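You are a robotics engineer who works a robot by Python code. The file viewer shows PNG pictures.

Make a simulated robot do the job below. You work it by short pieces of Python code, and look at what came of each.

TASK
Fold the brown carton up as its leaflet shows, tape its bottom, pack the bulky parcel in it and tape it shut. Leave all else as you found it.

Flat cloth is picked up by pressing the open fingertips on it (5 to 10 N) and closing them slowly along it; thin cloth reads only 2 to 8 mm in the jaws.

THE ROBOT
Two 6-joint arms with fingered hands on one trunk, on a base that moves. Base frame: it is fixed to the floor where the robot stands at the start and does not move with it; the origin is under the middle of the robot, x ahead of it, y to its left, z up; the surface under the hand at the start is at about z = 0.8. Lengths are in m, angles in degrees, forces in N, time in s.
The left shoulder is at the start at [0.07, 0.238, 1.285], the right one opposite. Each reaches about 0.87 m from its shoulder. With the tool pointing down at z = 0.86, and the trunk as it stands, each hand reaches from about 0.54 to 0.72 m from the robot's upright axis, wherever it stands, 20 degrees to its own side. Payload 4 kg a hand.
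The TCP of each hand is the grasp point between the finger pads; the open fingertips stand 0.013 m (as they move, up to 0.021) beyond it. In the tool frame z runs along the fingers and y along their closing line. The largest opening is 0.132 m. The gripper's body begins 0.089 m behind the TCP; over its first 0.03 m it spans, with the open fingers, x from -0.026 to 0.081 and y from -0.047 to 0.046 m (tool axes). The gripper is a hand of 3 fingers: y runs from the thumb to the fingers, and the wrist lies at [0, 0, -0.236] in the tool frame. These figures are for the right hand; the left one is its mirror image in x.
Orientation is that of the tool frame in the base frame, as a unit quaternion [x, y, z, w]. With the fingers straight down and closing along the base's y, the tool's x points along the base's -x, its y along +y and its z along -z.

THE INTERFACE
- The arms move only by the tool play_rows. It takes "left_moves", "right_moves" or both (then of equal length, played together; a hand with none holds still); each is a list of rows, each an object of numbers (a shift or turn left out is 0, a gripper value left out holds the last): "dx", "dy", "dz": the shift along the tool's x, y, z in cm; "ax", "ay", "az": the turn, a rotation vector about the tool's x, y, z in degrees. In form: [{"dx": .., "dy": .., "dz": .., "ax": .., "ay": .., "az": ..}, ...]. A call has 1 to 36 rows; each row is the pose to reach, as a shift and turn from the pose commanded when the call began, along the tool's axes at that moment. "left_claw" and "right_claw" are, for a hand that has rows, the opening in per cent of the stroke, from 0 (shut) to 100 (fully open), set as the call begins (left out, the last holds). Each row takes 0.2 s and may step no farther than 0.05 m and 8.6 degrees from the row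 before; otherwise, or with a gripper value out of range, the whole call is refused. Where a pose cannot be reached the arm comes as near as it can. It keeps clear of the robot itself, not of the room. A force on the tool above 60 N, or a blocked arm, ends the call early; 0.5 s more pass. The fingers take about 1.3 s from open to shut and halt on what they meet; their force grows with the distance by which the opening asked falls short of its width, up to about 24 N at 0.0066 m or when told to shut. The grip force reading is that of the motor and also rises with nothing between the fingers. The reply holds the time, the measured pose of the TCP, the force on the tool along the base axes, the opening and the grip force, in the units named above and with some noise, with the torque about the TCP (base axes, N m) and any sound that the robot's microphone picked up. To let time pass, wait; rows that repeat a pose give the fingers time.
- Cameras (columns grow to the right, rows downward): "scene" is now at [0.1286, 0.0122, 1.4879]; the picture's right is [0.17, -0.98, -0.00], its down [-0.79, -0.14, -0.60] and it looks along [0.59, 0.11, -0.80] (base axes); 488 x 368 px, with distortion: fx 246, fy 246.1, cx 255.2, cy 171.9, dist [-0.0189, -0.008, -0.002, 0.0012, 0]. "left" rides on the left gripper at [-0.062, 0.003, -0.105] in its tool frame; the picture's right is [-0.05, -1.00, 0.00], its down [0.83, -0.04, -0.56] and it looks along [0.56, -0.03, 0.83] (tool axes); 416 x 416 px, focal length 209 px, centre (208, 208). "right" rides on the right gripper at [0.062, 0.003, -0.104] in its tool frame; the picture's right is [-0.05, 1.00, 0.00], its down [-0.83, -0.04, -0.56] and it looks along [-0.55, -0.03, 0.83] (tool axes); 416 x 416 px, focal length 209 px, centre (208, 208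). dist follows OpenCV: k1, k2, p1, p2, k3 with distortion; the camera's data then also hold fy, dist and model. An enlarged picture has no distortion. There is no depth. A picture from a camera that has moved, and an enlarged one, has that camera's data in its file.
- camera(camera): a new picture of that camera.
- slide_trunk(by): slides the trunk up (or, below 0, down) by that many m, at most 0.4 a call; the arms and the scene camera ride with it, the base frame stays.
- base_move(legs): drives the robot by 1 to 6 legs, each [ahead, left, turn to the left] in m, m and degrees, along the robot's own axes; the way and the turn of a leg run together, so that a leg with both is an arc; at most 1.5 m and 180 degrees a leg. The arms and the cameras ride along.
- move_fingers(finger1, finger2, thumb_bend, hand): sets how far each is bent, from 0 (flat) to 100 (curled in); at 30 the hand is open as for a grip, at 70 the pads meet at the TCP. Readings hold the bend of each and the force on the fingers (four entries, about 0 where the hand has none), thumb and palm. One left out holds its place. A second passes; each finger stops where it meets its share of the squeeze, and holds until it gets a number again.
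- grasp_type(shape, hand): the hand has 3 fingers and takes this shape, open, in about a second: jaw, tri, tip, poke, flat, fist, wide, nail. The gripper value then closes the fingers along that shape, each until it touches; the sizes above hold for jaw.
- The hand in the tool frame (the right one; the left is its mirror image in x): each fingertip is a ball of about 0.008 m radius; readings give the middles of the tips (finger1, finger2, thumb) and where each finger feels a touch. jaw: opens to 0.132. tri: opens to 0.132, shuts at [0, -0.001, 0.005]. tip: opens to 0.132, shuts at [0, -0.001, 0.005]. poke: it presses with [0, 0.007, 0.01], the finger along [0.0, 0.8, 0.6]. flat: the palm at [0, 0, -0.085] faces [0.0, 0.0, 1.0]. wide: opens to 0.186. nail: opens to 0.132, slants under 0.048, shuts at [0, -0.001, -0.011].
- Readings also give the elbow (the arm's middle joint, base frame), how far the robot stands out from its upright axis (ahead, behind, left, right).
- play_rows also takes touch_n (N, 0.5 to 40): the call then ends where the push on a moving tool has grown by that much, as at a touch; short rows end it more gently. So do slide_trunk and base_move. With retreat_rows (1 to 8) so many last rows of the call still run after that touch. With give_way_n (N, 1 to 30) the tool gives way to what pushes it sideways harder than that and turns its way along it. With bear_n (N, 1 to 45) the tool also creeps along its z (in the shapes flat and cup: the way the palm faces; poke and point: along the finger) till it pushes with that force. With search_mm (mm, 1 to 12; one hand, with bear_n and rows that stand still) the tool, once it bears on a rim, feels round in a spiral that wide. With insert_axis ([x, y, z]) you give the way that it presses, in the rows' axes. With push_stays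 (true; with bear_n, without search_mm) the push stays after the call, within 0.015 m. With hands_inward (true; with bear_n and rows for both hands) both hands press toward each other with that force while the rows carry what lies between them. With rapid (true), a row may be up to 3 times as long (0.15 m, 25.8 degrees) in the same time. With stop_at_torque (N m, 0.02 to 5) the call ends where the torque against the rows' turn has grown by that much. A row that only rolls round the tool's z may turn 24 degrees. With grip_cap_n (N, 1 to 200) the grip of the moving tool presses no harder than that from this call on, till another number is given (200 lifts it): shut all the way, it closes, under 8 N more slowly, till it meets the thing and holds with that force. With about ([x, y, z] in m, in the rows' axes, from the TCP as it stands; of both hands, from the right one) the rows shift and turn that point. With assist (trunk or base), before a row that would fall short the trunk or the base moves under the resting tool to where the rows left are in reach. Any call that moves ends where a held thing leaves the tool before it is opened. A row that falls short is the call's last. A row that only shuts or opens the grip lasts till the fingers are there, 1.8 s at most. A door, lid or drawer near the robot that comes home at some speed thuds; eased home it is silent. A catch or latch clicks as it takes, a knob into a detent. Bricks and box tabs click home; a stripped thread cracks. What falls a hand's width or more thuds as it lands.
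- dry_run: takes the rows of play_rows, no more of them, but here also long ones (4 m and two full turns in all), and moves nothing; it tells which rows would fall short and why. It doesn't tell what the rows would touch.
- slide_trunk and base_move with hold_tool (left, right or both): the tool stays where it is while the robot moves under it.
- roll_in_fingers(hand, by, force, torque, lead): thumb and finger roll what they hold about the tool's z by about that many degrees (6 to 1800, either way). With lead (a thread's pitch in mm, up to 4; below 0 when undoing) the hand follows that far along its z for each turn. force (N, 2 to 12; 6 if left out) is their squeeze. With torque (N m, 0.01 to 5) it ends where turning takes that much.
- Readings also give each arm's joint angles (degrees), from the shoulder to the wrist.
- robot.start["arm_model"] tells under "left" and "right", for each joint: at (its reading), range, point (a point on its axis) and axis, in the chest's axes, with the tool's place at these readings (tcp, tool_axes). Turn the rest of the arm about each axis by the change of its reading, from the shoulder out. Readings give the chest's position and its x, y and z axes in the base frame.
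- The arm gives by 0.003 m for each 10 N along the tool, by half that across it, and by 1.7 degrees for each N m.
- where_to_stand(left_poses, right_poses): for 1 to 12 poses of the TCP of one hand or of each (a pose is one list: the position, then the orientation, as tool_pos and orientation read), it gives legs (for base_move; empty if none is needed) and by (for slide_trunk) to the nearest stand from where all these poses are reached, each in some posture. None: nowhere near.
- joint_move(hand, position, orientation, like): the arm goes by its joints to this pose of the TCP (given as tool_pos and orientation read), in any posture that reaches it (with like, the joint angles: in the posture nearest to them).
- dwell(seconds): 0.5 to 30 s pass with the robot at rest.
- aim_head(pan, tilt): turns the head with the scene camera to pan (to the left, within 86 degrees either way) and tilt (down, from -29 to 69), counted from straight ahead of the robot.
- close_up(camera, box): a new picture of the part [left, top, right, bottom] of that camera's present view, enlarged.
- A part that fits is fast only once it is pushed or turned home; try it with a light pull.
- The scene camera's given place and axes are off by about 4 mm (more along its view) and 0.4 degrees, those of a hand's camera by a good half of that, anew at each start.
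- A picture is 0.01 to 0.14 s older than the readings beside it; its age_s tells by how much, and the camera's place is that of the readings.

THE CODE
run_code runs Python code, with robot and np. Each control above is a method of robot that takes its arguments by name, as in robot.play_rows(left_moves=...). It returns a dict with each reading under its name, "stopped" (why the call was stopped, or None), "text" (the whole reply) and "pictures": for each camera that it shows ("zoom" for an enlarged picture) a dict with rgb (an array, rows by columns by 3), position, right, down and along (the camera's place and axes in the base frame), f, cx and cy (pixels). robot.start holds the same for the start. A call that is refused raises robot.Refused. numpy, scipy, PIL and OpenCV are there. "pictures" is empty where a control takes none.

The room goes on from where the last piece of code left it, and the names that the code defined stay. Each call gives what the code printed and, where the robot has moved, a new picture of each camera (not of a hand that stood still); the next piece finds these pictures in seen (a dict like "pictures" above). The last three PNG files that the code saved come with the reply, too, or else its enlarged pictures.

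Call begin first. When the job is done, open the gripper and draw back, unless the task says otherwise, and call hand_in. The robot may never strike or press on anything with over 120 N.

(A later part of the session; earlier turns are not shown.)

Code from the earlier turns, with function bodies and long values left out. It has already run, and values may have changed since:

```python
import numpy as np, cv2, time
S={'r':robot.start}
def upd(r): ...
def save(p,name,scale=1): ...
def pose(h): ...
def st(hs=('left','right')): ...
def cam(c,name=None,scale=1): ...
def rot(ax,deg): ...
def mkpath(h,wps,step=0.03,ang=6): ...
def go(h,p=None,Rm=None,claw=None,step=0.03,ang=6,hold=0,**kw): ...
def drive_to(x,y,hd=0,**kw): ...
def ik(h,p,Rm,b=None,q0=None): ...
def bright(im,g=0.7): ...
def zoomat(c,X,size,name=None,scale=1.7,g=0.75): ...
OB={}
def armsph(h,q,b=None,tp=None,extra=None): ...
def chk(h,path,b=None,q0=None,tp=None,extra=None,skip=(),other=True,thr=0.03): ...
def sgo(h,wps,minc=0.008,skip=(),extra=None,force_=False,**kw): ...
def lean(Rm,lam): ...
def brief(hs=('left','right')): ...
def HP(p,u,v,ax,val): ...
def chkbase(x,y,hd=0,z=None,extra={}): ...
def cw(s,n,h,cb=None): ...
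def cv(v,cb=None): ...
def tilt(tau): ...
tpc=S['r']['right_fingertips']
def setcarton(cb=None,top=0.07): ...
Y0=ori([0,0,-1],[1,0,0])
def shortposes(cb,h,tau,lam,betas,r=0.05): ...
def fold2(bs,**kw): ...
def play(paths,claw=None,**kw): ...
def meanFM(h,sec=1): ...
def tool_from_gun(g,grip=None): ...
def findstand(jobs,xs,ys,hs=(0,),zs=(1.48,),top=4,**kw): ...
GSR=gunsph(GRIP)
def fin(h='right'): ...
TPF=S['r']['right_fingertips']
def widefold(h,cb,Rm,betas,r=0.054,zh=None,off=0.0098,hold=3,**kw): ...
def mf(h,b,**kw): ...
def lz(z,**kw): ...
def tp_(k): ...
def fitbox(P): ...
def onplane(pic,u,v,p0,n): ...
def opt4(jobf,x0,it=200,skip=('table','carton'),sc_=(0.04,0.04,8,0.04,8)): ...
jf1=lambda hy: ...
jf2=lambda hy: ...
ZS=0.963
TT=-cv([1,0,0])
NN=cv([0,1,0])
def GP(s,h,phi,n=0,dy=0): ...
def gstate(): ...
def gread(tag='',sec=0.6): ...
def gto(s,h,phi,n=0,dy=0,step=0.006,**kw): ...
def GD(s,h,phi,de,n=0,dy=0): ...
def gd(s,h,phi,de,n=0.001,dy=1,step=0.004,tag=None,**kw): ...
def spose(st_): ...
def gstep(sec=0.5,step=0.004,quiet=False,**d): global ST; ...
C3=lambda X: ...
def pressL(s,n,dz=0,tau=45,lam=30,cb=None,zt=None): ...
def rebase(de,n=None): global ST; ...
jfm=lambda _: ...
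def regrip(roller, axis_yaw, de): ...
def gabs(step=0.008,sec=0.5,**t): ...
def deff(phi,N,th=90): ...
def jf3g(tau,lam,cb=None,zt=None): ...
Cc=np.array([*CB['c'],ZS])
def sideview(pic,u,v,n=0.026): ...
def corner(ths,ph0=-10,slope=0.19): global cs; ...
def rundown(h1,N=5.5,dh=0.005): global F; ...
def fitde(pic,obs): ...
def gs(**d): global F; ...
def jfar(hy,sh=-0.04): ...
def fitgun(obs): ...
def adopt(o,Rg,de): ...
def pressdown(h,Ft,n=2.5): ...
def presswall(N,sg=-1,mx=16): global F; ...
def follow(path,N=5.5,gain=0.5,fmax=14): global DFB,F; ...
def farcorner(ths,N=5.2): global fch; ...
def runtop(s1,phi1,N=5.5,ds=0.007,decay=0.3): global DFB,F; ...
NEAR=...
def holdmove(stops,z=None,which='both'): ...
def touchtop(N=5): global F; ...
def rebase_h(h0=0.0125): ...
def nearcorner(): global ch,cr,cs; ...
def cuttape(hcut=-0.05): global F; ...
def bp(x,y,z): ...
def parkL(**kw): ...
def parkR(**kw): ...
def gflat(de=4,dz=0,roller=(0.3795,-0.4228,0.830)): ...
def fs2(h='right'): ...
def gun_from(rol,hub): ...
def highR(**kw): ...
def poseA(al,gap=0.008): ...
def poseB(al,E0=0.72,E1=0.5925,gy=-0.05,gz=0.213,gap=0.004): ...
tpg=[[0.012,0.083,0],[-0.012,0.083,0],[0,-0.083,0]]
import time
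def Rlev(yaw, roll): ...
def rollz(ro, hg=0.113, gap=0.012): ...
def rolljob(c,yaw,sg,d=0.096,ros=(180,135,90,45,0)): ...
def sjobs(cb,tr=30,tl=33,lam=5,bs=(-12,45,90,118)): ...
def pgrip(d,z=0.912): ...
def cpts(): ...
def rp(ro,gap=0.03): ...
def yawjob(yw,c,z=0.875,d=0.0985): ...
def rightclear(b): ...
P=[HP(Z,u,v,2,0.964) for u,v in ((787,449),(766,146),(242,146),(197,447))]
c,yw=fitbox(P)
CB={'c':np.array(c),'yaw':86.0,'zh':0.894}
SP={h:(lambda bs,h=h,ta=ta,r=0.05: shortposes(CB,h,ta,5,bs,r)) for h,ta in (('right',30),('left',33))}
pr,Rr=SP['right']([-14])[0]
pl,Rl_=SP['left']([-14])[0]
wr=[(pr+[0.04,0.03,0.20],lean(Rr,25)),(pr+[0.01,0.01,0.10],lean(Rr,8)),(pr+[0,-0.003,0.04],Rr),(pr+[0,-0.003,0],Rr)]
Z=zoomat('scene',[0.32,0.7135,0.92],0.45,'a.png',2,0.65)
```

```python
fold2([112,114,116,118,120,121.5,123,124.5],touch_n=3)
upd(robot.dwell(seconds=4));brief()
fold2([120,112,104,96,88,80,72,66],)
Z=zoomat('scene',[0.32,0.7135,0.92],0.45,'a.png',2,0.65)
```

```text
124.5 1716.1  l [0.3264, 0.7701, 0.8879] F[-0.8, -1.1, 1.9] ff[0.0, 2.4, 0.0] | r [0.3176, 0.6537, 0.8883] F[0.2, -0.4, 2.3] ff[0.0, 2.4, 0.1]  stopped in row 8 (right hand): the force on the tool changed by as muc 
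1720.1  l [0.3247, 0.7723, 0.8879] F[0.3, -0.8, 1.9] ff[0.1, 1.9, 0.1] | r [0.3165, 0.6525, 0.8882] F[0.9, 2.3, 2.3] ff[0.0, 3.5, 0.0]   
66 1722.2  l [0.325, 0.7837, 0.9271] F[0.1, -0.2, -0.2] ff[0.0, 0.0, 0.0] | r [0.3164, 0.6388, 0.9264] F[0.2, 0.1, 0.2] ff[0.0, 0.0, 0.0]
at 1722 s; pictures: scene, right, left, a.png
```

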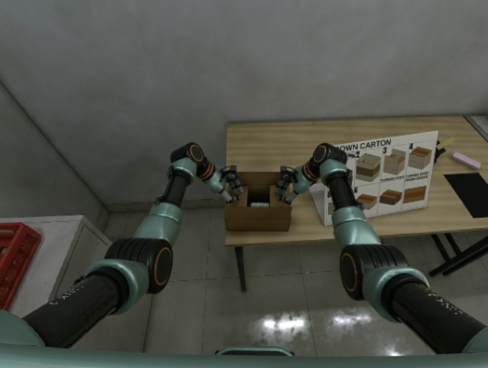

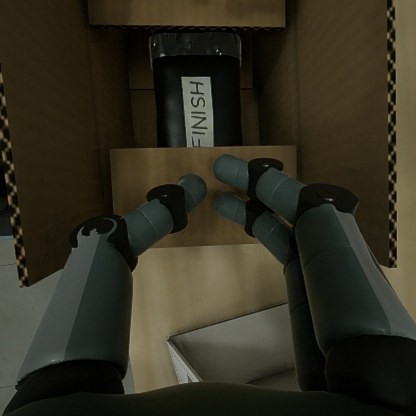

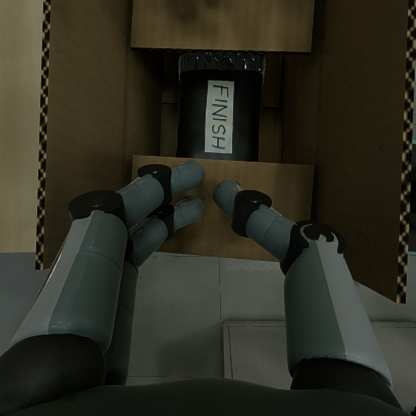

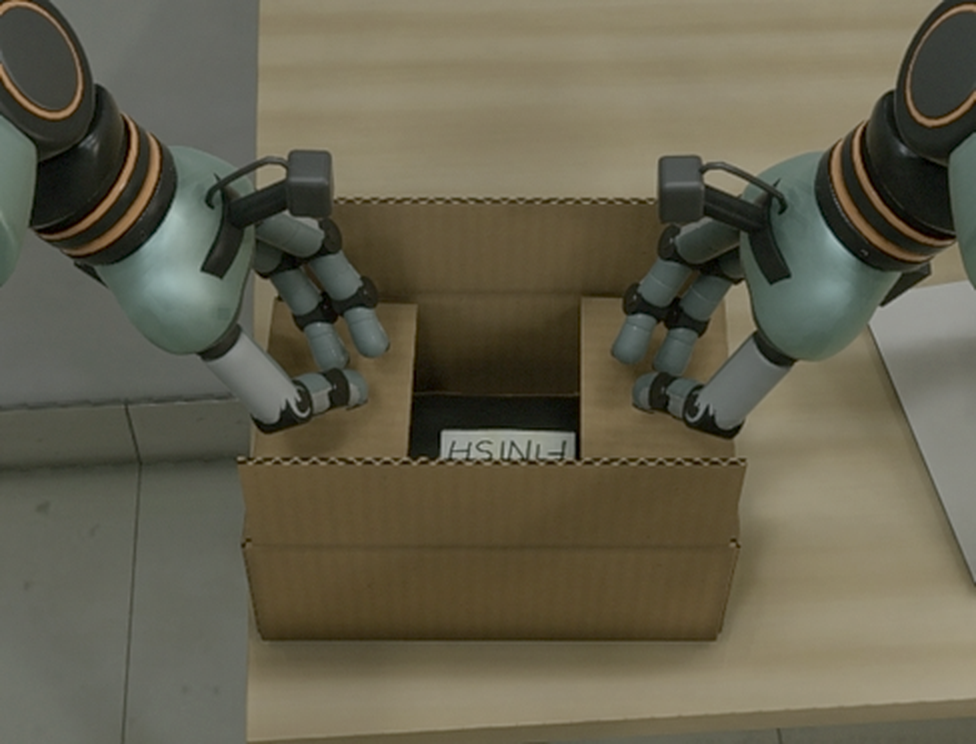

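```python
pr,Rr=pose('right');pl,Rl_=pose('left')
play({'right':mkpath('right',[(pr+[0,-0.005,0.09],Rr)],0.015),'left':mkpath('left',[(pl+[0,0.02,0.09],Rl_)],0.015)});brief()
sgo('right',[(pr+[0.04,-0.02,0.22],lean(Rr,25))],step=0.02);highR()
sgo('left',[(pl+[0.02,0.10,0.17],lean(Rl_,15))],step=0.02)
Z=zoomat('scene',[0.32,0.7135,0.90],0.4,'a.png',2,0.65)
upd(robot.slide_trunk(by=1.48-S['r']['chest position'][2]));parkL();st()
Rw=rot([0,0,1],-4)*Y0
cT=np.array([0.335,0.725])
jobs=[('left',[(np.array([*CB['c'],z]),Rw) for z in (1.0,0.95,0.90,0.875)]+[(np.array([*cT,z]),rot([0,0,1],75)*Y0) for z in (0.875,0.97)],[30,10,0,60,10,-90,0],tpg,None)]
out=findstand(jobs,(-0.24,-0.2,-0.17),(0.26,0.32,0.38),(0,),(1.44,1.48),top=5,skip=('table','carton'))
```

```text
1723.9  l [0.3249, 0.8033, 1.0166] F[-0.1, -0.6, 0.6] ff[0.0, 0.0, 0.1] | r [0.3159, 0.6336, 1.0185] F[0.4, -0.4, 0.4] ff[0.0, 0.0, 0.0]   
t 1734.3 stopped None base [-0.29, 0.757, -3.2] chest z 1.4816
  left [0.3083, 1.0448, 1.2018] x [0.33, 0.85, -0.41] y [0.82, -0.05, 0.57] z [0.47, -0.52, -0.71] F [0.0, 0.8, -1.1] M [0.02, 0.02, 0.01] gap 0.0037 gf 0.1 ff [0.1, 0.0, 0.0, 0.0, 0.1, 0.1] J [16.0, 43.1, 0.0, 100.8, 71.5, -76.8, 0.9]
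  right [0.3078, 0.385, 1.3981] x [-0.39, 0.89, 0.24] y [0.47, -0.03, 0.88] z [0.79, 0.46, -0.41] F [-0.5, 0.2, 0.1] M [0.01, 0.01, 0.03] gap 0.0028 gf 0.0 ff [0.0, 0.0, 0.0, 0.0, 0.0, 0.1] J [23.4, 59.0, 0.0, 107.2, 84.2, -57.1, -1.2]
18.4 [-0.17, 0.26, 0.0, 1.48] [[[17, 31, 0, 78, 30, -97, -10], [21, 29, 0, 66, 26, -91, 64]]]
15.8 [-0.2, 0.32, 0.0, 1.48] [[[21, 21, 0, 77, 20, -99, -9], [26, 20, 0, 65, 18, -92, 67]]]
14.5 [-0.17, 0.32, 0.0, 1.48] [[[15, 24, 0, 85, 23, -101, -6], [19, 22, 0, 74, 21, -94, 69]]]
13.5 [-0.2, 0.26, 0.0, 1.44] [[[24, 30, 0, 76, 28, -102, -11], [28, 28, 0, 64, 24, -95, 63]]]
12.9 [-0.2, 0.38, 0.0, 1.48] [[[20, 14, 0, 81, 13, -102, -6], [24, 14, 0, 71, 12, -95, 70]]]
at 1734 s; pictures: scene, right, left, a.png
```

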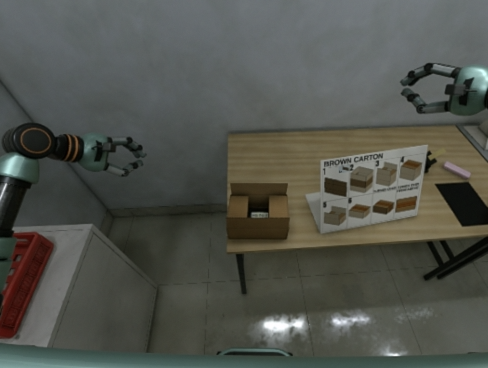

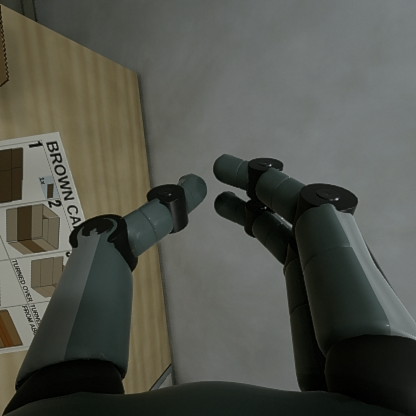

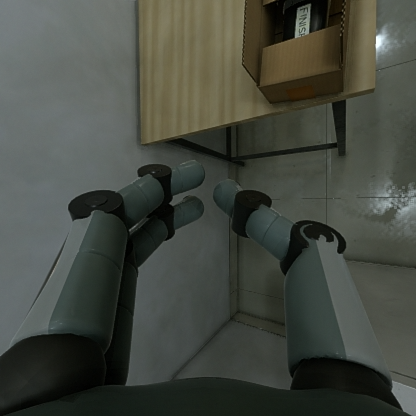

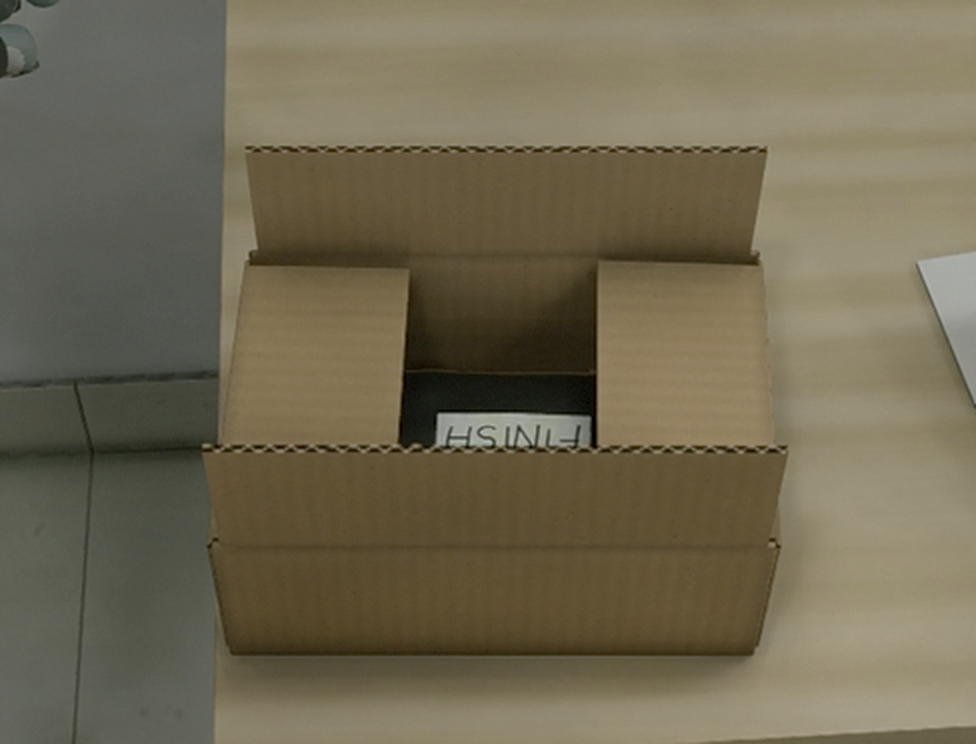

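```python
CBnow=dict(CB)
def setcb(c,yaw,zs=0.897):
    global CB,ZS,Cc,TT,NN
    CB={'c':np.array(c,float),'yaw':float(yaw),'zh':zs-0.003};ZS=zs;Cc=np.array([*CB['c'],ZS]);TT=-cv([1,0,0]);NN=cv([0,1,0]);setcarton(CB,0.004)
t0=time.time()
for c,yaw in (((0.347,0.7133),-15),((0.335,0.73),-15),((0.33,0.73),-5),((0.335,0.72),-25)):
    setcb(c,yaw);print(c,yaw)
    v=opt4(jfar,[-0.265+c[0]-0.347,0.785+c[1]-0.7133,1,1.25,-6],it=80)
    for h,ps,q0,tp,ex in jfar(v[4]): print('   ',h,chk(h,ps,v[:4],q0,tp,ex,skip=('carton',),thr=0.06))
print(time.time()-t0)
```

```text
(0.347, 0.7133) -15
score -9.5 [-0.268, 0.797, 1.349, 1.256, -3.68] [[[58, 3, 0, 45, 90, -57, -2], [26, -1, 0, 92, 81, -56, 2]], [[46, -10, 0, 28, 73, -99, -17], [46, -10, 0, 28, 73, -99, -17]]]
    right {'err': np.float64(0.0002), 'marg': np.float64(9.8), 'q': [26.0, -1.0, 0.0, 92.0, 81.0, -56.0, 2.0], 'near': {'leaflet': -0.014, 'table': 0.037}}
    left {'err': np.float64(0.0001), 'marg': np.float64(13.2), 'q': [46.0, -10.0, 0.0, 28.0, 73.0, -99.0, -17.0], 'near': {}}
(0.335, 0.73) -15
score -0.7 [-0.28, 0.813, 1.322, 1.256, -4.097] [[[58, 3, 0, 45, 90, -57, -2], [26, -1, 0, 92, 80, -56, 2]], [[47, -10, 0, 26, 73, -99, -18], [47, -10, 0, 26, 73, -99, -18]]]
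    right {'err': np.float64(0.0002), 'marg': np.float64(9.5), 'q': [26.0, -1.0, 0.0, 92.0, 80.0, -56.0, 2.0], 'near': {'leaflet': 0.004, 'table': 0.037}}
    left {'err': np.float64(0.0001), 'marg': np.float64(13.3), 'q': [47.0, -10.0, 0.0, 26.0, 73.0, -99.0, -18.0], 'near': {}}
(0.33, 0.73) -5
score 5.3 [-0.266, 0.79, 6.506, 1.267, -12.711] [[[54, 6, 0, 50, 92, -63, -1], [22, 5, 0, 95, 90, -60, 1]], [[48, -13, 0, 20, 70, -98, -22], [48, -13, 0, 20, 70, -98, -22]]]
    right {'err': np.float64(0.0002), 'marg': np.float64(26.0), 'q': [22.0, 5.0, 0.0, 95.0, 90.0, -60.0, 1.0], 'near': {'leaflet': 0.016, 'table': 0.037}}
    left {'err': np.float64(0.0001), 'marg': np.float64(10.1), 'q': [48.0, -13.0, 0.0, 20.0, 70.0, -98.0, -22.0], 'near': {}}
(0.335, 0.72) -25
score -0.1 [-0.298, 0.803, -1.095, 1.241, 5.241] [[[58, 1, 0, 48, 83, -49, 2], [28, -8, 0, 91, 69, -50, 5]], [[49, -7, 0, 26, 75, -100, -16], [49, -7, 0, 26, 75, -100, -16]]]
    right {'err': np.float64(0.0002), 'marg': np.float64(15.1), 'q': [28.0, -8.0, 0.0, 91.0, 69.0, -50.0, 5.0], 'near': {'leaflet': 0.005, 'table': 0.037}}
    left {'err': np.float64(0.0001), 'marg': np.float64(14.8), 'q': [49.0, -7.0, 0.0, 26.0, 75.0, -100.0, -16.0], 'near': {}}
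8.092237710952759
at 1734 s; pictures: none, as the robot has not moved
```

```python
def relstand(b,z):  # stand used for the bottom -> same place relative to the present CB
    d=rot([0,0,1],CB['yaw']+15).apply([b[0]-0.347,b[1]-0.7133,0]);return (CB['c'][0]+d[0],CB['c'][1]+d[1],b[2]+15+CB['yaw'],z-0.963+ZS)
def armgap(b,jobs):
    out=[]
    (h1,ps1,q1,tp1,e1),(h2,ps2,q2,tp2,e2)=jobs
    ql,_=ik(h2,*ps2[0],b,q2);sl=armsph(h2,ql,b,tp2);q=q1
    for p,Rm in ps1:
        q,_=ik(h1,p,Rm,b,q);sp=armsph(h1,q,b,tp1,e1)
        out.append(round(float((np.linalg.norm(sp[:,None,:3]-sl[None,:,:3],axis=2)-sp[:,3:4]-sl[None,:,3]).min()),3))
    return out
d=OB['cabinet'].data;print(d.min(0),d.max(0))
for c,yaw in (((0.335,0.755),-15),((0.33,0.755),-8),((0.33,0.76),-3)):
    setcb(c,yaw);print(c,yaw)
    b=relstand((-0.265,0.785,1),1.315);print(' FAR',np.round(b,3),armgap(b,jfar(-6)))
    for h,ps,q0,tp,ex in jfar(-6): print('   ',h,chk(h,ps,b,q0,tp,ex,skip=('carton',),thr=0.06))
    v=opt4(jfar,[*b,-6],it=80);print('   gap',armgap(v[:4],jfar(v[4])))
    for h,ps,q0,tp,ex in jfar(v[4]): print('   ',h,chk(h,ps,v[:4],q0,tp,ex,skip=('carton',),thr=0.06))
    b=relstand((-0.375,1.0,-13),1.12);print(' NEAR',np.round(b,3))
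    for h,ps,q0,tp,ex in jf3g(70,22): print('   ',h,chk(h,ps,b,q0,tp,ex,skip=('carton',),thr=0.06))
```

```text
[-0.6   1.35  0.5 ] [0.33 1.8  0.95]
(0.335, 0.755) -15
 FAR [-0.277  0.827  1.     1.249] [0.149, 0.142, 0.057, 0.052, 0.047]
    right {'err': np.float64(0.0001), 'marg': np.float64(19.1), 'q': [26.0, -4.0, 0.0, 93.0, 77.0, -57.0, 3.0], 'near': {'leaflet': 0.027, 'table': 0.037}}
    left {'err': np.float64(0.0001), 'marg': np.float64(13.1), 'q': [47.0, -8.0, 0.0, 28.0, 73.0, -102.0, -17.0], 'near': {}}
score 11.0 [-0.269, 0.837, 0.407, 1.256, -7.517] [[[56, 2, 0, 49, 88, -57, 0], [24, -3, 0, 94, 79, -57, 2]], [[47, -9, 0, 26, 73, -102, -18], [47, -9, 0, 26, 73, -102, -18]]]
   gap [0.147, 0.141, 0.056, 0.051, 0.046]
    right {'err': np.float64(0.0002), 'marg': np.float64(19.9), 'q': [24.0, -3.0, 0.0, 94.0, 79.0, -57.0, 2.0], 'near': {'leaflet': 0.027, 'table': 0.037}}
    left {'err': np.float64(0.0001), 'marg': np.float64(13.2), 'q': [47.0, -9.0, 0.0, 26.0, 73.0, -102.0, -18.0], 'near': {}}
 NEAR [ -0.387   1.042 -13.      1.054]
    right {'err': np.float64(0.0002), 'marg': np.float64(21.4), 'q': [33.0, 5.0, 0.0, 106.0, 92.0, -68.0, 3.0], 'near': {'table': -0.004}}
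    left {'err': np.float64(0.0001), 'marg': np.float64(9.3), 'q': [63.0, -14.0, 0.0, 40.0, 56.0, -66.0, 2.0], 'near': {}}
(0.33, 0.755) -8
 FAR [-0.286  0.752  8.     1.249] [0.149, 0.142, 0.057, 0.052, 0.047]
    right {'err': np.float64(0.0001), 'marg': np.float64(19.1), 'q': [26.0, -4.0, 0.0, 93.0, 77.0, -57.0, 3.0], 'near': {'leaflet': 0.035, 'table': 0.037}}
    left {'err': np.float64(0.0001), 'marg': np.float64(13.1), 'q': [47.0, -8.0, 0.0, 28.0, 73.0, -102.0, -17.0], 'near': {}}
score 12.6 [-0.279, 0.766, 7.16, 1.253, -8.417] [[[56, 2, 0, 49, 88, -58, 1], [25, -3, 0, 94, 79, -58, 3]], [[47, -9, 0, 26, 73, -102, -18], [47, -9, 0, 26, 73, -102, -18]]]
   gap [0.147, 0.14, 0.055, 0.05, 0.045]
    right {'err': np.float64(0.0002), 'marg': np.float64(20.1), 'q': [25.0, -3.0, 0.0, 94.0, 79.0, -58.0, 3.0], 'near': {'leaflet': 0.035, 'table': 0.037}}
    left {'err': np.float64(0.0001), 'marg': np.float64(12.6), 'q': [47.0, -9.0, 0.0, 26.0, 73.0, -102.0, -18.0], 'near': {}}
 NEAR [-0.422  0.952 -6.     1.054]
    right {'err': np.float64(0.0002), 'marg': np.float64(21.4), 'q': [33.0, 5.0, 0.0, 106.0, 92.0, -68.0, 3.0], 'near': {'table': -0.004}}
    left {'err': np.float64(0.0018), 'marg': np.float64(8.8), 'q': [78.0, -12.0, 0.0, 11.0, 68.0, -66.0, -15.0], 'near': {}}
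(0.33, 0.76) -3
 FAR [-0.284  0.703 13.     1.249] [0.149, 0.142, 0.057, 0.052, 0.047]
    right {'err': np.float64(0.0001), 'marg': np.float64(19.1), 'q': [26.0, -4.0, 0.0, 93.0, 77.0, -57.0, 3.0], 'near': {'leaflet': 0.049, 'table': 0.037}}
    left {'err': np.float64(0.0001), 'marg': np.float64(13.1), 'q': [47.0, -8.0, 0.0, 28.0, 73.0, -102.0, -17.0], 'near': {}}
score 12.3 [-0.279, 0.711, 12.673, 1.256, -6.617] [[[56, 2, 0, 48, 88, -57, 0], [25, -3, 0, 94, 79, -57, 2]], [[46, -9, 0, 27, 73, -102, -18], [46, -9, 0, 27, 73, -102, -18]]]
   gap [0.148, 0.141, 0.056, 0.051, 0.047]
    right {'err': np.float64(0.0), 'marg': np.float64(19.9), 'q': [25.0, -3.0, 0.0, 94.0, 79.0, -57.0, 2.0], 'near': {'leaflet': 0.049, 'table': 0.037}}
    left {'err': np.float64(0.0001), 'marg': np.float64(13.5), 'q': [46.0, -9.0, 0.0, 27.0, 73.0, -102.0, -18.0], 'near': {}}
 NEAR [-0.436  0.89  -1.     1.054]
    right {'err': np.float64(0.0002), 'marg': np.float64(21.4), 'q': [33.0, 5.0, 0.0, 106.0, 92.0, -68.0, 3.0], 'near': {'table': -0.004}}
    left {'err': np.float64(0.0174), 'marg': np.float64(12.1), 'q': [70.0, -11.0, 0.0, 28.0, 63.0, -73.0, -8.0], 'near': {}}
at 1734 s; pictures: none, as the robot has not moved
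```

```python
def pressL(s,n,dz=0,tau=45,lam=30,cb=None,zt=None):
    cb=cb or CB;zt=ZS if zt is None else zt
    Rm=rot([0,0,1],cb['yaw']+15)*lean(tilt(-tau)*Y0,lam);X=cw(s,n,0,cb);X[2]=zt+0.008+dz
    T=Rm.apply(np.array(tpc));return X-T[np.argmin(T[:,2])],Rm
def tabledist(sp):
    dx=np.maximum(0.205-sp[:,0],0);dy=np.maximum(sp[:,1]-0.836,0);dz=np.maximum(np.maximum(sp[:,2]-0.8,0.775-sp[:,2]),0)
    return np.sqrt(dx**2+dy**2+dz**2)-sp[:,3]
setcb((0.33,0.755),-6)
b=relstand((-0.375,1.0,-13),1.12);q=np.array([50,5,0,80,90,-70,0.])
for x in NEAR+[(0.142,-0.05,-10,2),(0.142,-0.05,10,2),(0.142,-0.05,30,2),(0.125,-0.05,52,0)]:
    p,Rm=tool_from_gun(GD(*x));q,e=ik('right',p,Rm,b,q);sp=armsph('right',q,b,TPF,GSR);d=tabledist(sp);i=d.argmin();print(x,i,d[i].round(3),sp[i].round(3),len(sp))
for h,ps,q0,tp,ex in jf3g(70,22): print('   ',h,chk(h,ps,b,q0,tp,ex,skip=('carton',),thr=0.06))
```

```text
(-0.058, 0.025, 58, 12) 31 0.095 [0.34  0.738 0.908 0.013] 60
(0.035, 0.012, 40, 13) 29 0.066 [0.254 0.779 0.879 0.013] 60
(0.105, 0.012, -5, 16) 31 0.033 [0.211 0.751 0.846 0.013] 60
(0.125, 0, -27, 11) 31 0.041 [0.214 0.751 0.854 0.013] 60
(0.123, -0.045, -27, 11) 29 -0.004 [0.219 0.783 0.809 0.013] 60
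(0.13, -0.048, 54, -5) 31 0.046 [0.216 0.751 0.859 0.013] 60
(0.142, -0.05, -10, 2) 29 0.029 [0.19  0.786 0.839 0.013] 60
(0.142, -0.05, 10, 2) 29 0.03 [0.188 0.786 0.839 0.013] 60
(0.142, -0.05, 30, 2) 29 0.032 [0.185 0.786 0.841 0.013] 60
(0.125, -0.05, 52, 0) 29 0.034 [0.207 0.784 0.847 0.013] 60
    right {'err': np.float64(0.0002), 'marg': np.float64(21.4), 'q': [33.0, 5.0, 0.0, 106.0, 92.0, -68.0, 3.0], 'near': {'table': -0.004}}
    left {'err': np.float64(0.0001), 'marg': np.float64(9.3), 'q': [63.0, -14.0, 0.0, 40.0, 56.0, -66.0, 2.0], 'near': {}}
at 1734 s; pictures: none, as the robot has not moved
```

```python
CB=dict(CBnow);setcarton(CB,0.07)
print(chkbase(-0.29,0.28,0));drive_to(-0.29,0.29,0)
print(chkbase(-0.175,0.28,0));drive_to(-0.175,0.28,0);st()
upd(robot.grasp_type(shape='wide',hand='left'))
Rw=rot([0,0,1],-3.5)*Y0
sgo('left',[([0.33,0.70,1.10],lean(Rw,18)),([*CB['c'],1.0],Rw)],hold=2,step=0.02);st('left')
upd(robot.aim_head(pan=38,tilt=50))
L=cam('left');L['scale']=2;save(bright(L['rgb'],0.6),'b.png',2)
Z=zoomat('scene',[0.32,0.7135,0.92],0.4,'a.png',2,0.65)
```

```text
{}
{}
t 1739.9 stopped None base [-0.177, 0.28, 0.0] chest z 1.48
  left [0.3991, 0.5982, 1.2034] x [0.28, 0.87, -0.4] y [0.82, -0.0, 0.57] z [0.5, -0.49, -0.71] F [0.5, 0.2, 0.2] M [0.01, -0.04, -0.01] gap 0.0037 gf 0.1 ff [0.0, 0.0, 0.1, 0.0, 0.1, 0.1] J [15.9, 43.1, 0.0, 100.8, 71.4, -76.8, 0.9]
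  right [0.4365, -0.0616, 1.3988] x [-0.44, 0.87, 0.23] y [0.47, -0.0, 0.88] z [0.77, 0.5, -0.4] F [-0.3, -0.1, 1.1] M [0.02, -0.04, -0.05] gap 0.0028 gf 0.1 ff [0.0, 0.1, 0.1, 0.0, 0.1, 0.0] J [23.3, 59.1, 0.0, 107.3, 84.3, -57.0, -1.1]
t 1744.8 stopped None base [-0.177, 0.28, 0.0] chest z 1.4789
  left [0.3162, 0.7104, 0.9992] x [0.06, 1.0, -0.0] y [1.0, -0.06, 0.0] z [0.0, -0.0, -1.0] F [-0.3, -0.3, -0.7] M [-0.02, -0.04, 0.0] gap 0.1857 gf 0.0 ff [0.0, 0.0, 0.0, 0.0, 0.0, 0.0] J [16.1, 29.0, 0.0, 80.7, 28.1, -97.6, -8.2]
at 1746 s; pictures: scene, right, left, b.png, a.png
```

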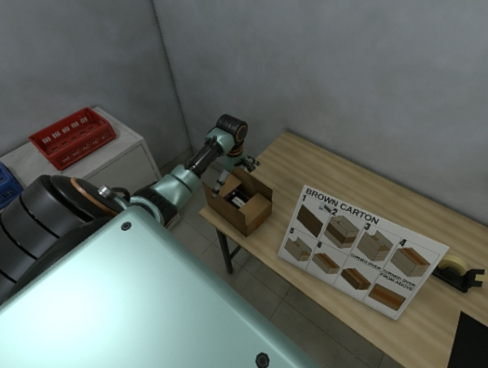

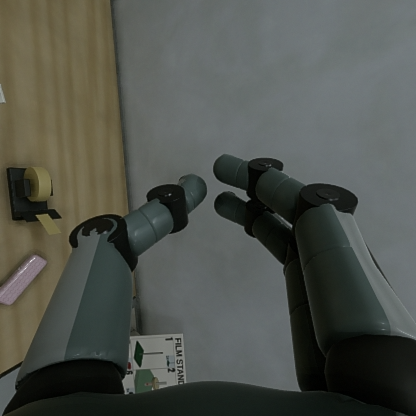

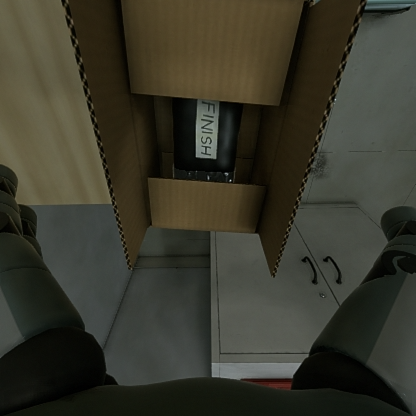

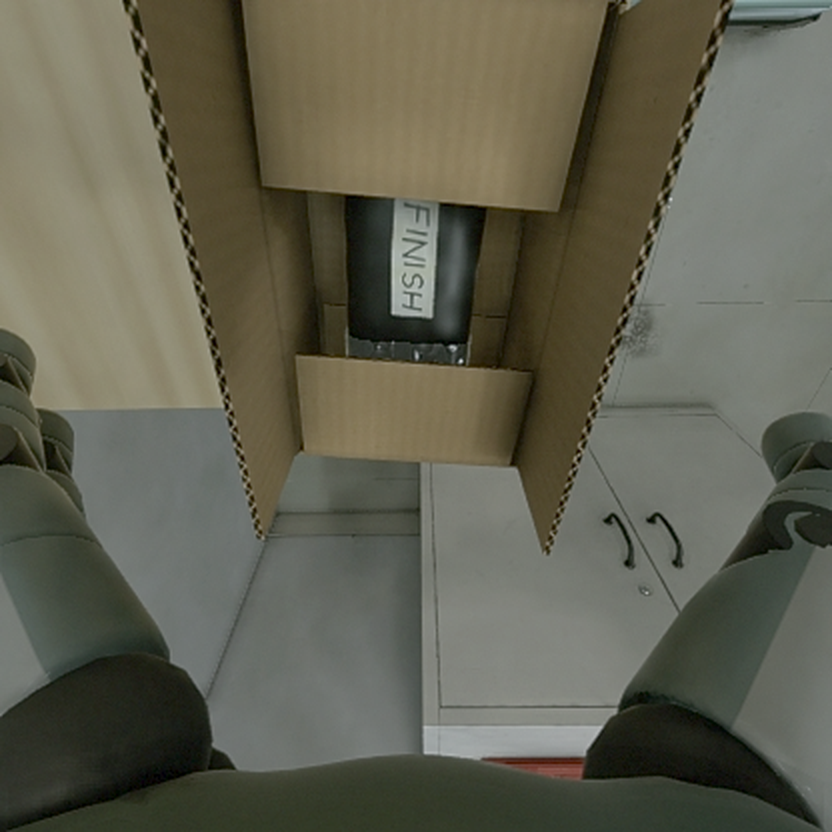

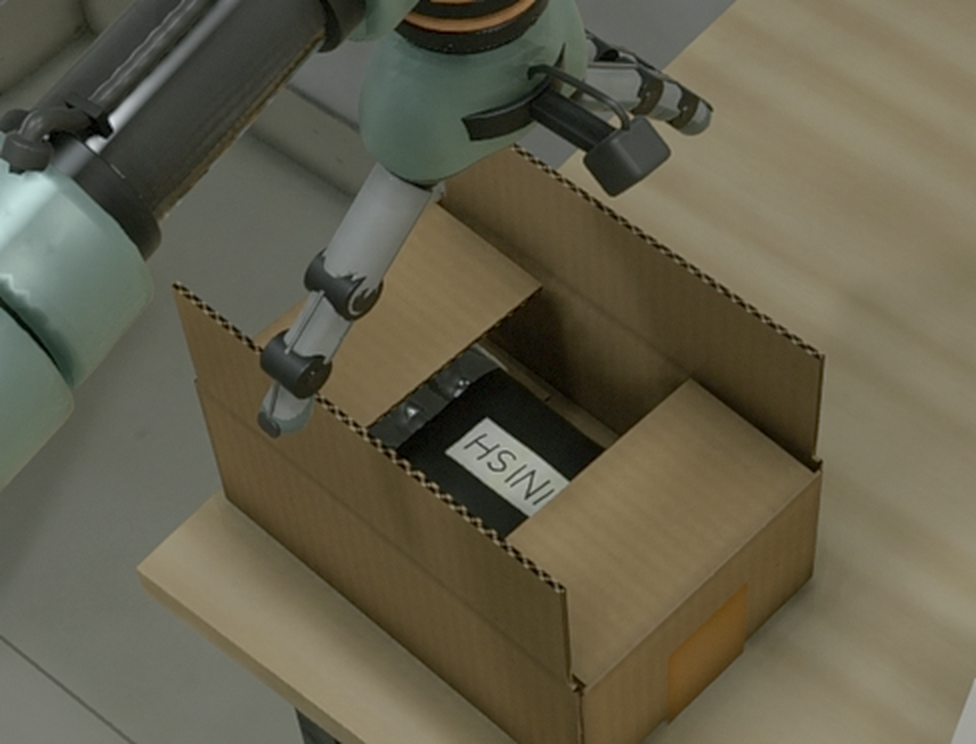

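```python
p,Rm=pose('left')
E=np.array([HP(L,u,v,2,0.964) for u,v in ((131,5),(261,538),(724,5),(548,552))]);print(Rm.inv().apply(E-p).round(4))
mid=(E[1]+E[3])/2;dirv=((E[1]+E[3])-(E[0]+E[2]));dirv/=np.linalg.norm(dirv);cc=mid-dirv*0.1065;print(cc,np.degrees(np.arctan2(dirv[1],dirv[0])))
CB['c']=cc[:2].copy()
go('left',[*CB['c'],0.94],Rw,step=0.006,touch_n=2.5);brief('left')
widefold('left',CB,Rw,[-8,0,8,16,24,32],grip_cap_n=30)
fin('left')
L=cam('left');L['scale']=2;save(bright(L['rgb'],0.6),'b.png',1.5)
Z=zoomat('scene',[0.32,0.7135,0.92],0.4,'a.png',2,0.65)
```

```text
[[-0.0851  0.0735  0.0354]
 [ 0.1092  0.072   0.0353]
 [-0.0921 -0.0706  0.035 ]
 [ 0.1119 -0.0737  0.0349]]
[0.31708897 0.71434529 0.964     ] 87.00686799402094
1749.1  l [0.3185, 0.7153, 0.9414] F[0.1, 0.2, 0.7] ff[0.0, 0.0, 0.1]   
-8 87 0.1624 0.1636 1750.4  l [0.317, 0.7148, 0.9442] F[0.1, -0.3, 0.4] ff[0.1, 0.0, 0.0]   
0 79 0.1476 0.14 1751.9  l [0.3166, 0.714, 0.9503] F[-0.1, -0.6, 2.9] ff[1.0, 1.5, 2.8]   
8 71 0.1324 0.1306 1753.4  l [0.3169, 0.7153, 0.9533] F[-0.3, -0.2, -0.1] ff[0.7, 1.1, 1.5]   
16 63 0.1171 0.1041 1754.7  l [0.318, 0.7143, 0.9549] F[1.0, -0.1, 0.7] ff[2.5, 2.9, 4.7]   
24 55 0.102 0.0932 1756.1  l [0.3168, 0.7143, 0.9554] F[0.7, 0.9, 1.0] ff[2.6, 2.4, 4.8]   
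32 47 0.0874 0.0925 1757.1  l [0.3183, 0.7136, 0.9529] F[0.6, 1.7, 5.7] ff[2.3, 2.6, 4.8]   
    [2.3, 2.6, 0.0, 0.0, 4.8, 0.1] [[-0.0118, 0.0558, 0.0058], [0.012, 0.0553, 0.0053], [-0.0008, -0.0514, 0.0037]] [[-0.0122, 0.0503, 0.0082], [0.0112, 0.0497, 0.0074], [-0.0001, -0.0449, 0.0068]]
at 1757 s; pictures: scene, left, b.png, a.png
```

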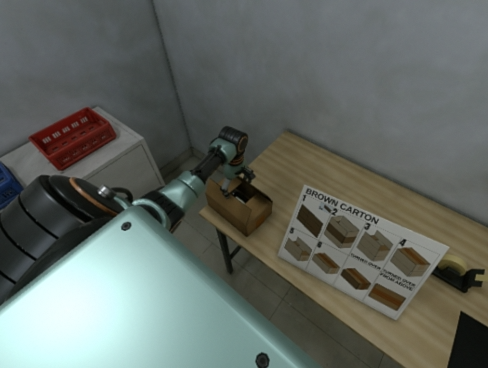

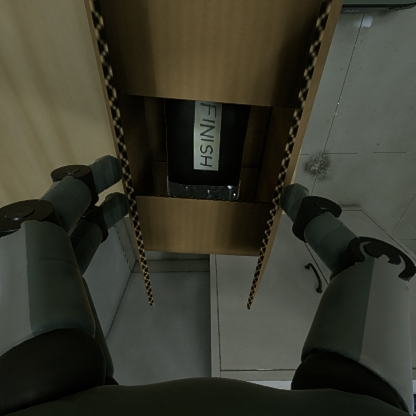

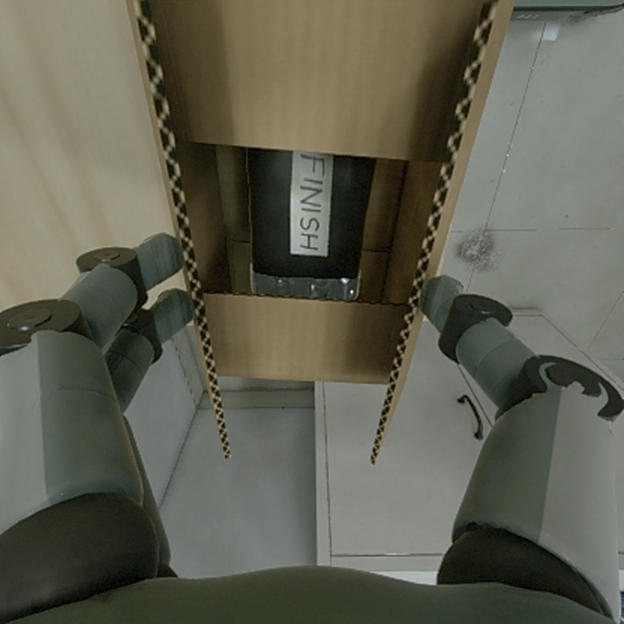

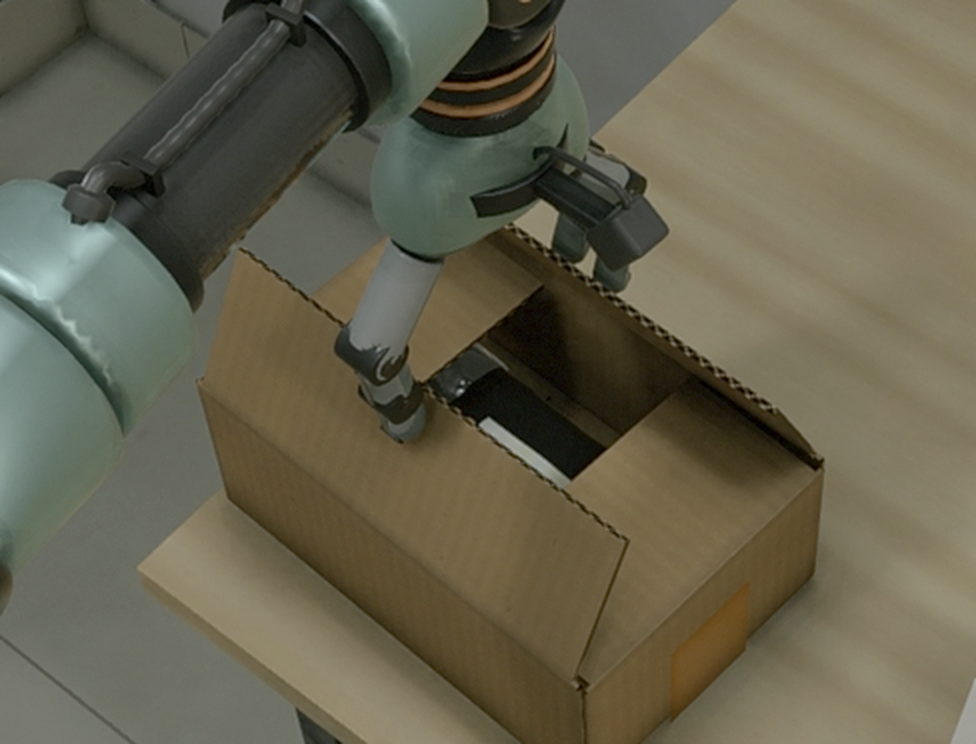

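```python
print(S['r']['left_bend'])
mf('left',47);lz(0.948);mf('left',51);lz(0.940);mf('left',55);lz(0.932);lz(0.924)
Z=zoomat('scene',[0.32,0.7135,0.90],0.4,'a.png',2,0.65)
```

```text
[41.0, 41.0, 43.0]
bend 47 [45.0, 45.0, 52.0] [[0.0497, 0.005], [0.0487, 0.0046], [-0.0365, 0.0032]] 1758.7  l [0.3174, 0.7137, 0.9505] F[0.1, 0.3, 1.7] ff[2.4, 2.7, 5.3]   
1759.3  l [0.3169, 0.7143, 0.9514] F[-0.1, 0.8, 1.9] ff[2.4, 3.1, 5.1]   
bend 51 [50.0, 50.0, 52.0] [[0.0407, 0.0053], [0.0405, 0.0058], [-0.0383, 0.0037]] 1760.3  l [0.318, 0.7127, 0.9494] F[0.3, 0.5, 2.2] ff[2.1, 3.4, 4.9]   
1761.2  l [0.3169, 0.7145, 0.9442] F[-1.2, -2.0, 9.8] ff[2.0, 4.2, 5.2]   
bend 55 [58.0, 58.0, 56.0] [[0.0278, 0.0062], [0.0266, 0.0047], [-0.0339, 0.0044]] 1762.2  l [0.3188, 0.7141, 0.9426] F[2.4, -1.4, 4.3] ff[3.3, 3.3, 4.0]   
1763.0  l [0.3176, 0.714, 0.9346] F[2.6, -0.6, 11.3] ff[4.2, 2.4, 5.4]   
1764.3  l [0.3173, 0.7156, 0.9245] F[2.9, 0.2, 12.1] ff[1.1, 7.4, 6.7]
at 1764 s; pictures: scene, left, a.png
```

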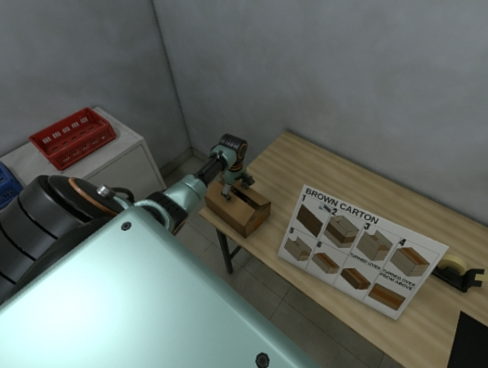

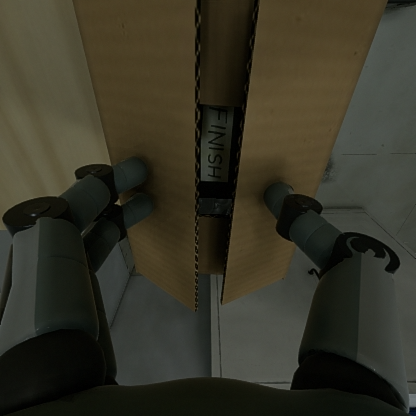

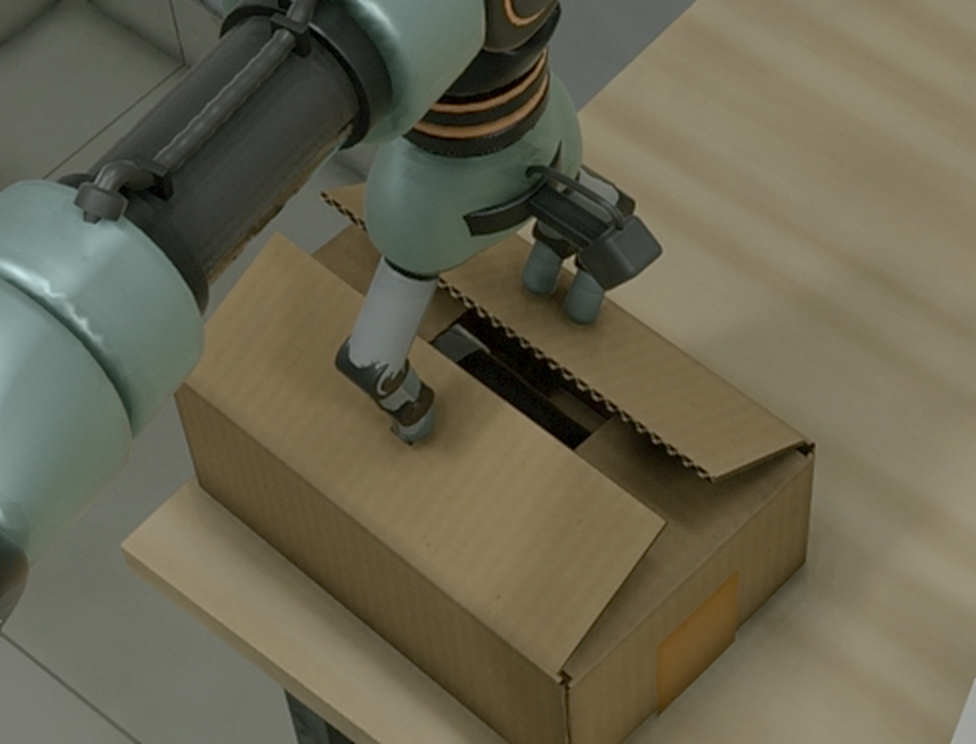

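```python
for z in (0.919,0.914,0.910,0.907,0.905,0.903,0.901):
    lz(z)
    if meanFM('left',0.5)[0][2]>22: break
fin('left')
Z=zoomat('scene',[0.32,0.7135,0.88],0.4,'a.png',2,0.65)
L=cam('left');L['scale']=2;save(bright(L['rgb'],0.6),'b.png',1.5)
```

```text
1765.3  l [0.319, 0.7151, 0.9211] F[2.4, 1.2, 15.8] ff[0.1, 10.4, 7.2]   
1766.6  l [0.3159, 0.7161, 0.9166] F[3.5, 2.2, 18.0] ff[0.1, 10.7, 8.0]   
1767.8  l [0.3163, 0.715, 0.9102] F[3.1, 3.0, 18.2] ff[4.2, 6.2, 7.8]   
1768.9  l [0.3168, 0.7157, 0.909] F[1.2, 4.0, 21.4] ff[8.0, 4.7, 9.7]   
    [7.8, 4.8, 0.0, 0.0, 9.6, 0.0] [[-0.0123, 0.0412, 0.0049], [0.012, 0.0318, 0.0051], [-0.0001, -0.0385, 0.0045]] [[-0.0127, 0.0422, 0.0139], [0.0107, 0.0313, 0.0135], [-0.0007, -0.0431, 0.0142]]
at 1769 s; pictures: scene, left, a.png, b.png
```

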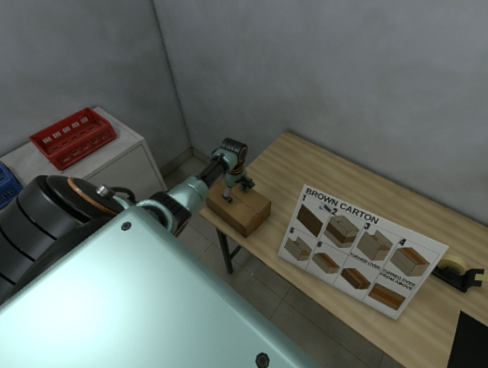

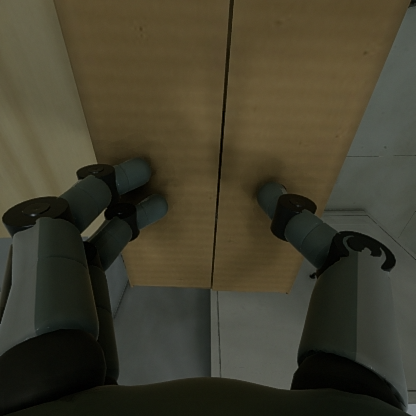

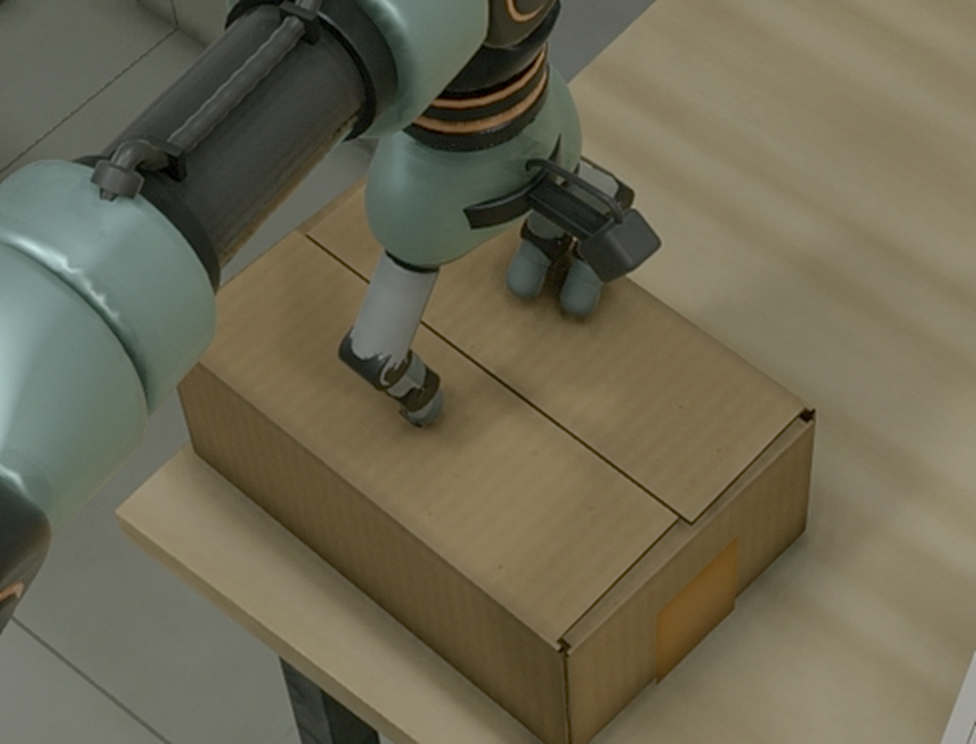

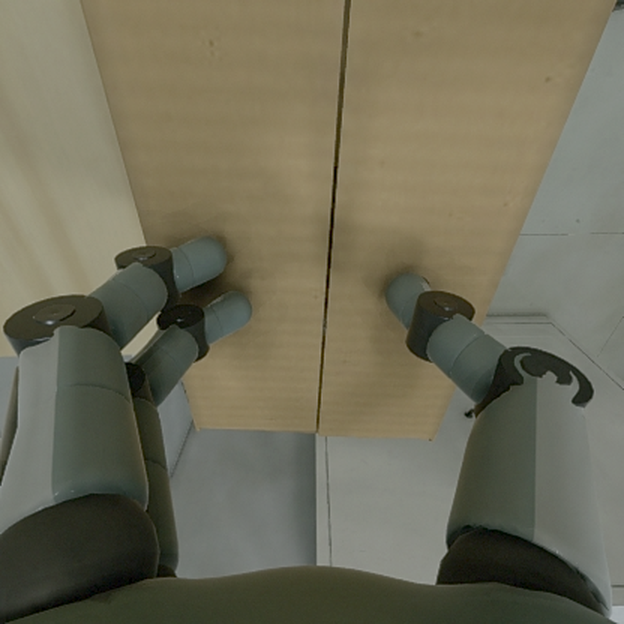

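```python
print(meanFM('left',12))
lz(0.92);lz(0.94);lz(0.96)
upd(robot.grasp_type(shape='wide',hand='left'));fin('left')
Z=zoomat('scene',[0.32,0.7135,0.88],0.4,'a.png',2,0.65)
L=cam('left');L['scale']=2;save(bright(L['rgb'],0.6),'b.png',2)
```

```text
(array([ 2.26,  5.23, 22.  ]), array([ 0.05 , -0.109, -0.03 ]))
1782.7  l [0.3119, 0.7123, 0.911] F[-1.4, 1.3, 6.7] ff[1.7, 1.7, 4.0]   
1784.2  l [0.3156, 0.7119, 0.9254] F[-0.1, 0.1, 0.6] ff[0.0, 0.0, 0.9]  stopped in row 6 (left hand): the held thing left the tool; the comman ['stopped in row 6 (left hand): the held thing left the tool; the commanded pose is now the measured one']
1786.4  l [0.3178, 0.7144, 0.9578] F[-0.1, 0.6, -0.3] ff[0.0, 0.0, 0.1]   
    [0.0, 0.0, 0.0, 0.1, 0.0, 0.1] [[-0.0117, 0.0709, 0.0054], [0.013, 0.0646, 0.0062], [-0.0004, -0.0659, 0.0041]] None
at 1788 s; pictures: scene, left, a.png, b.png
```

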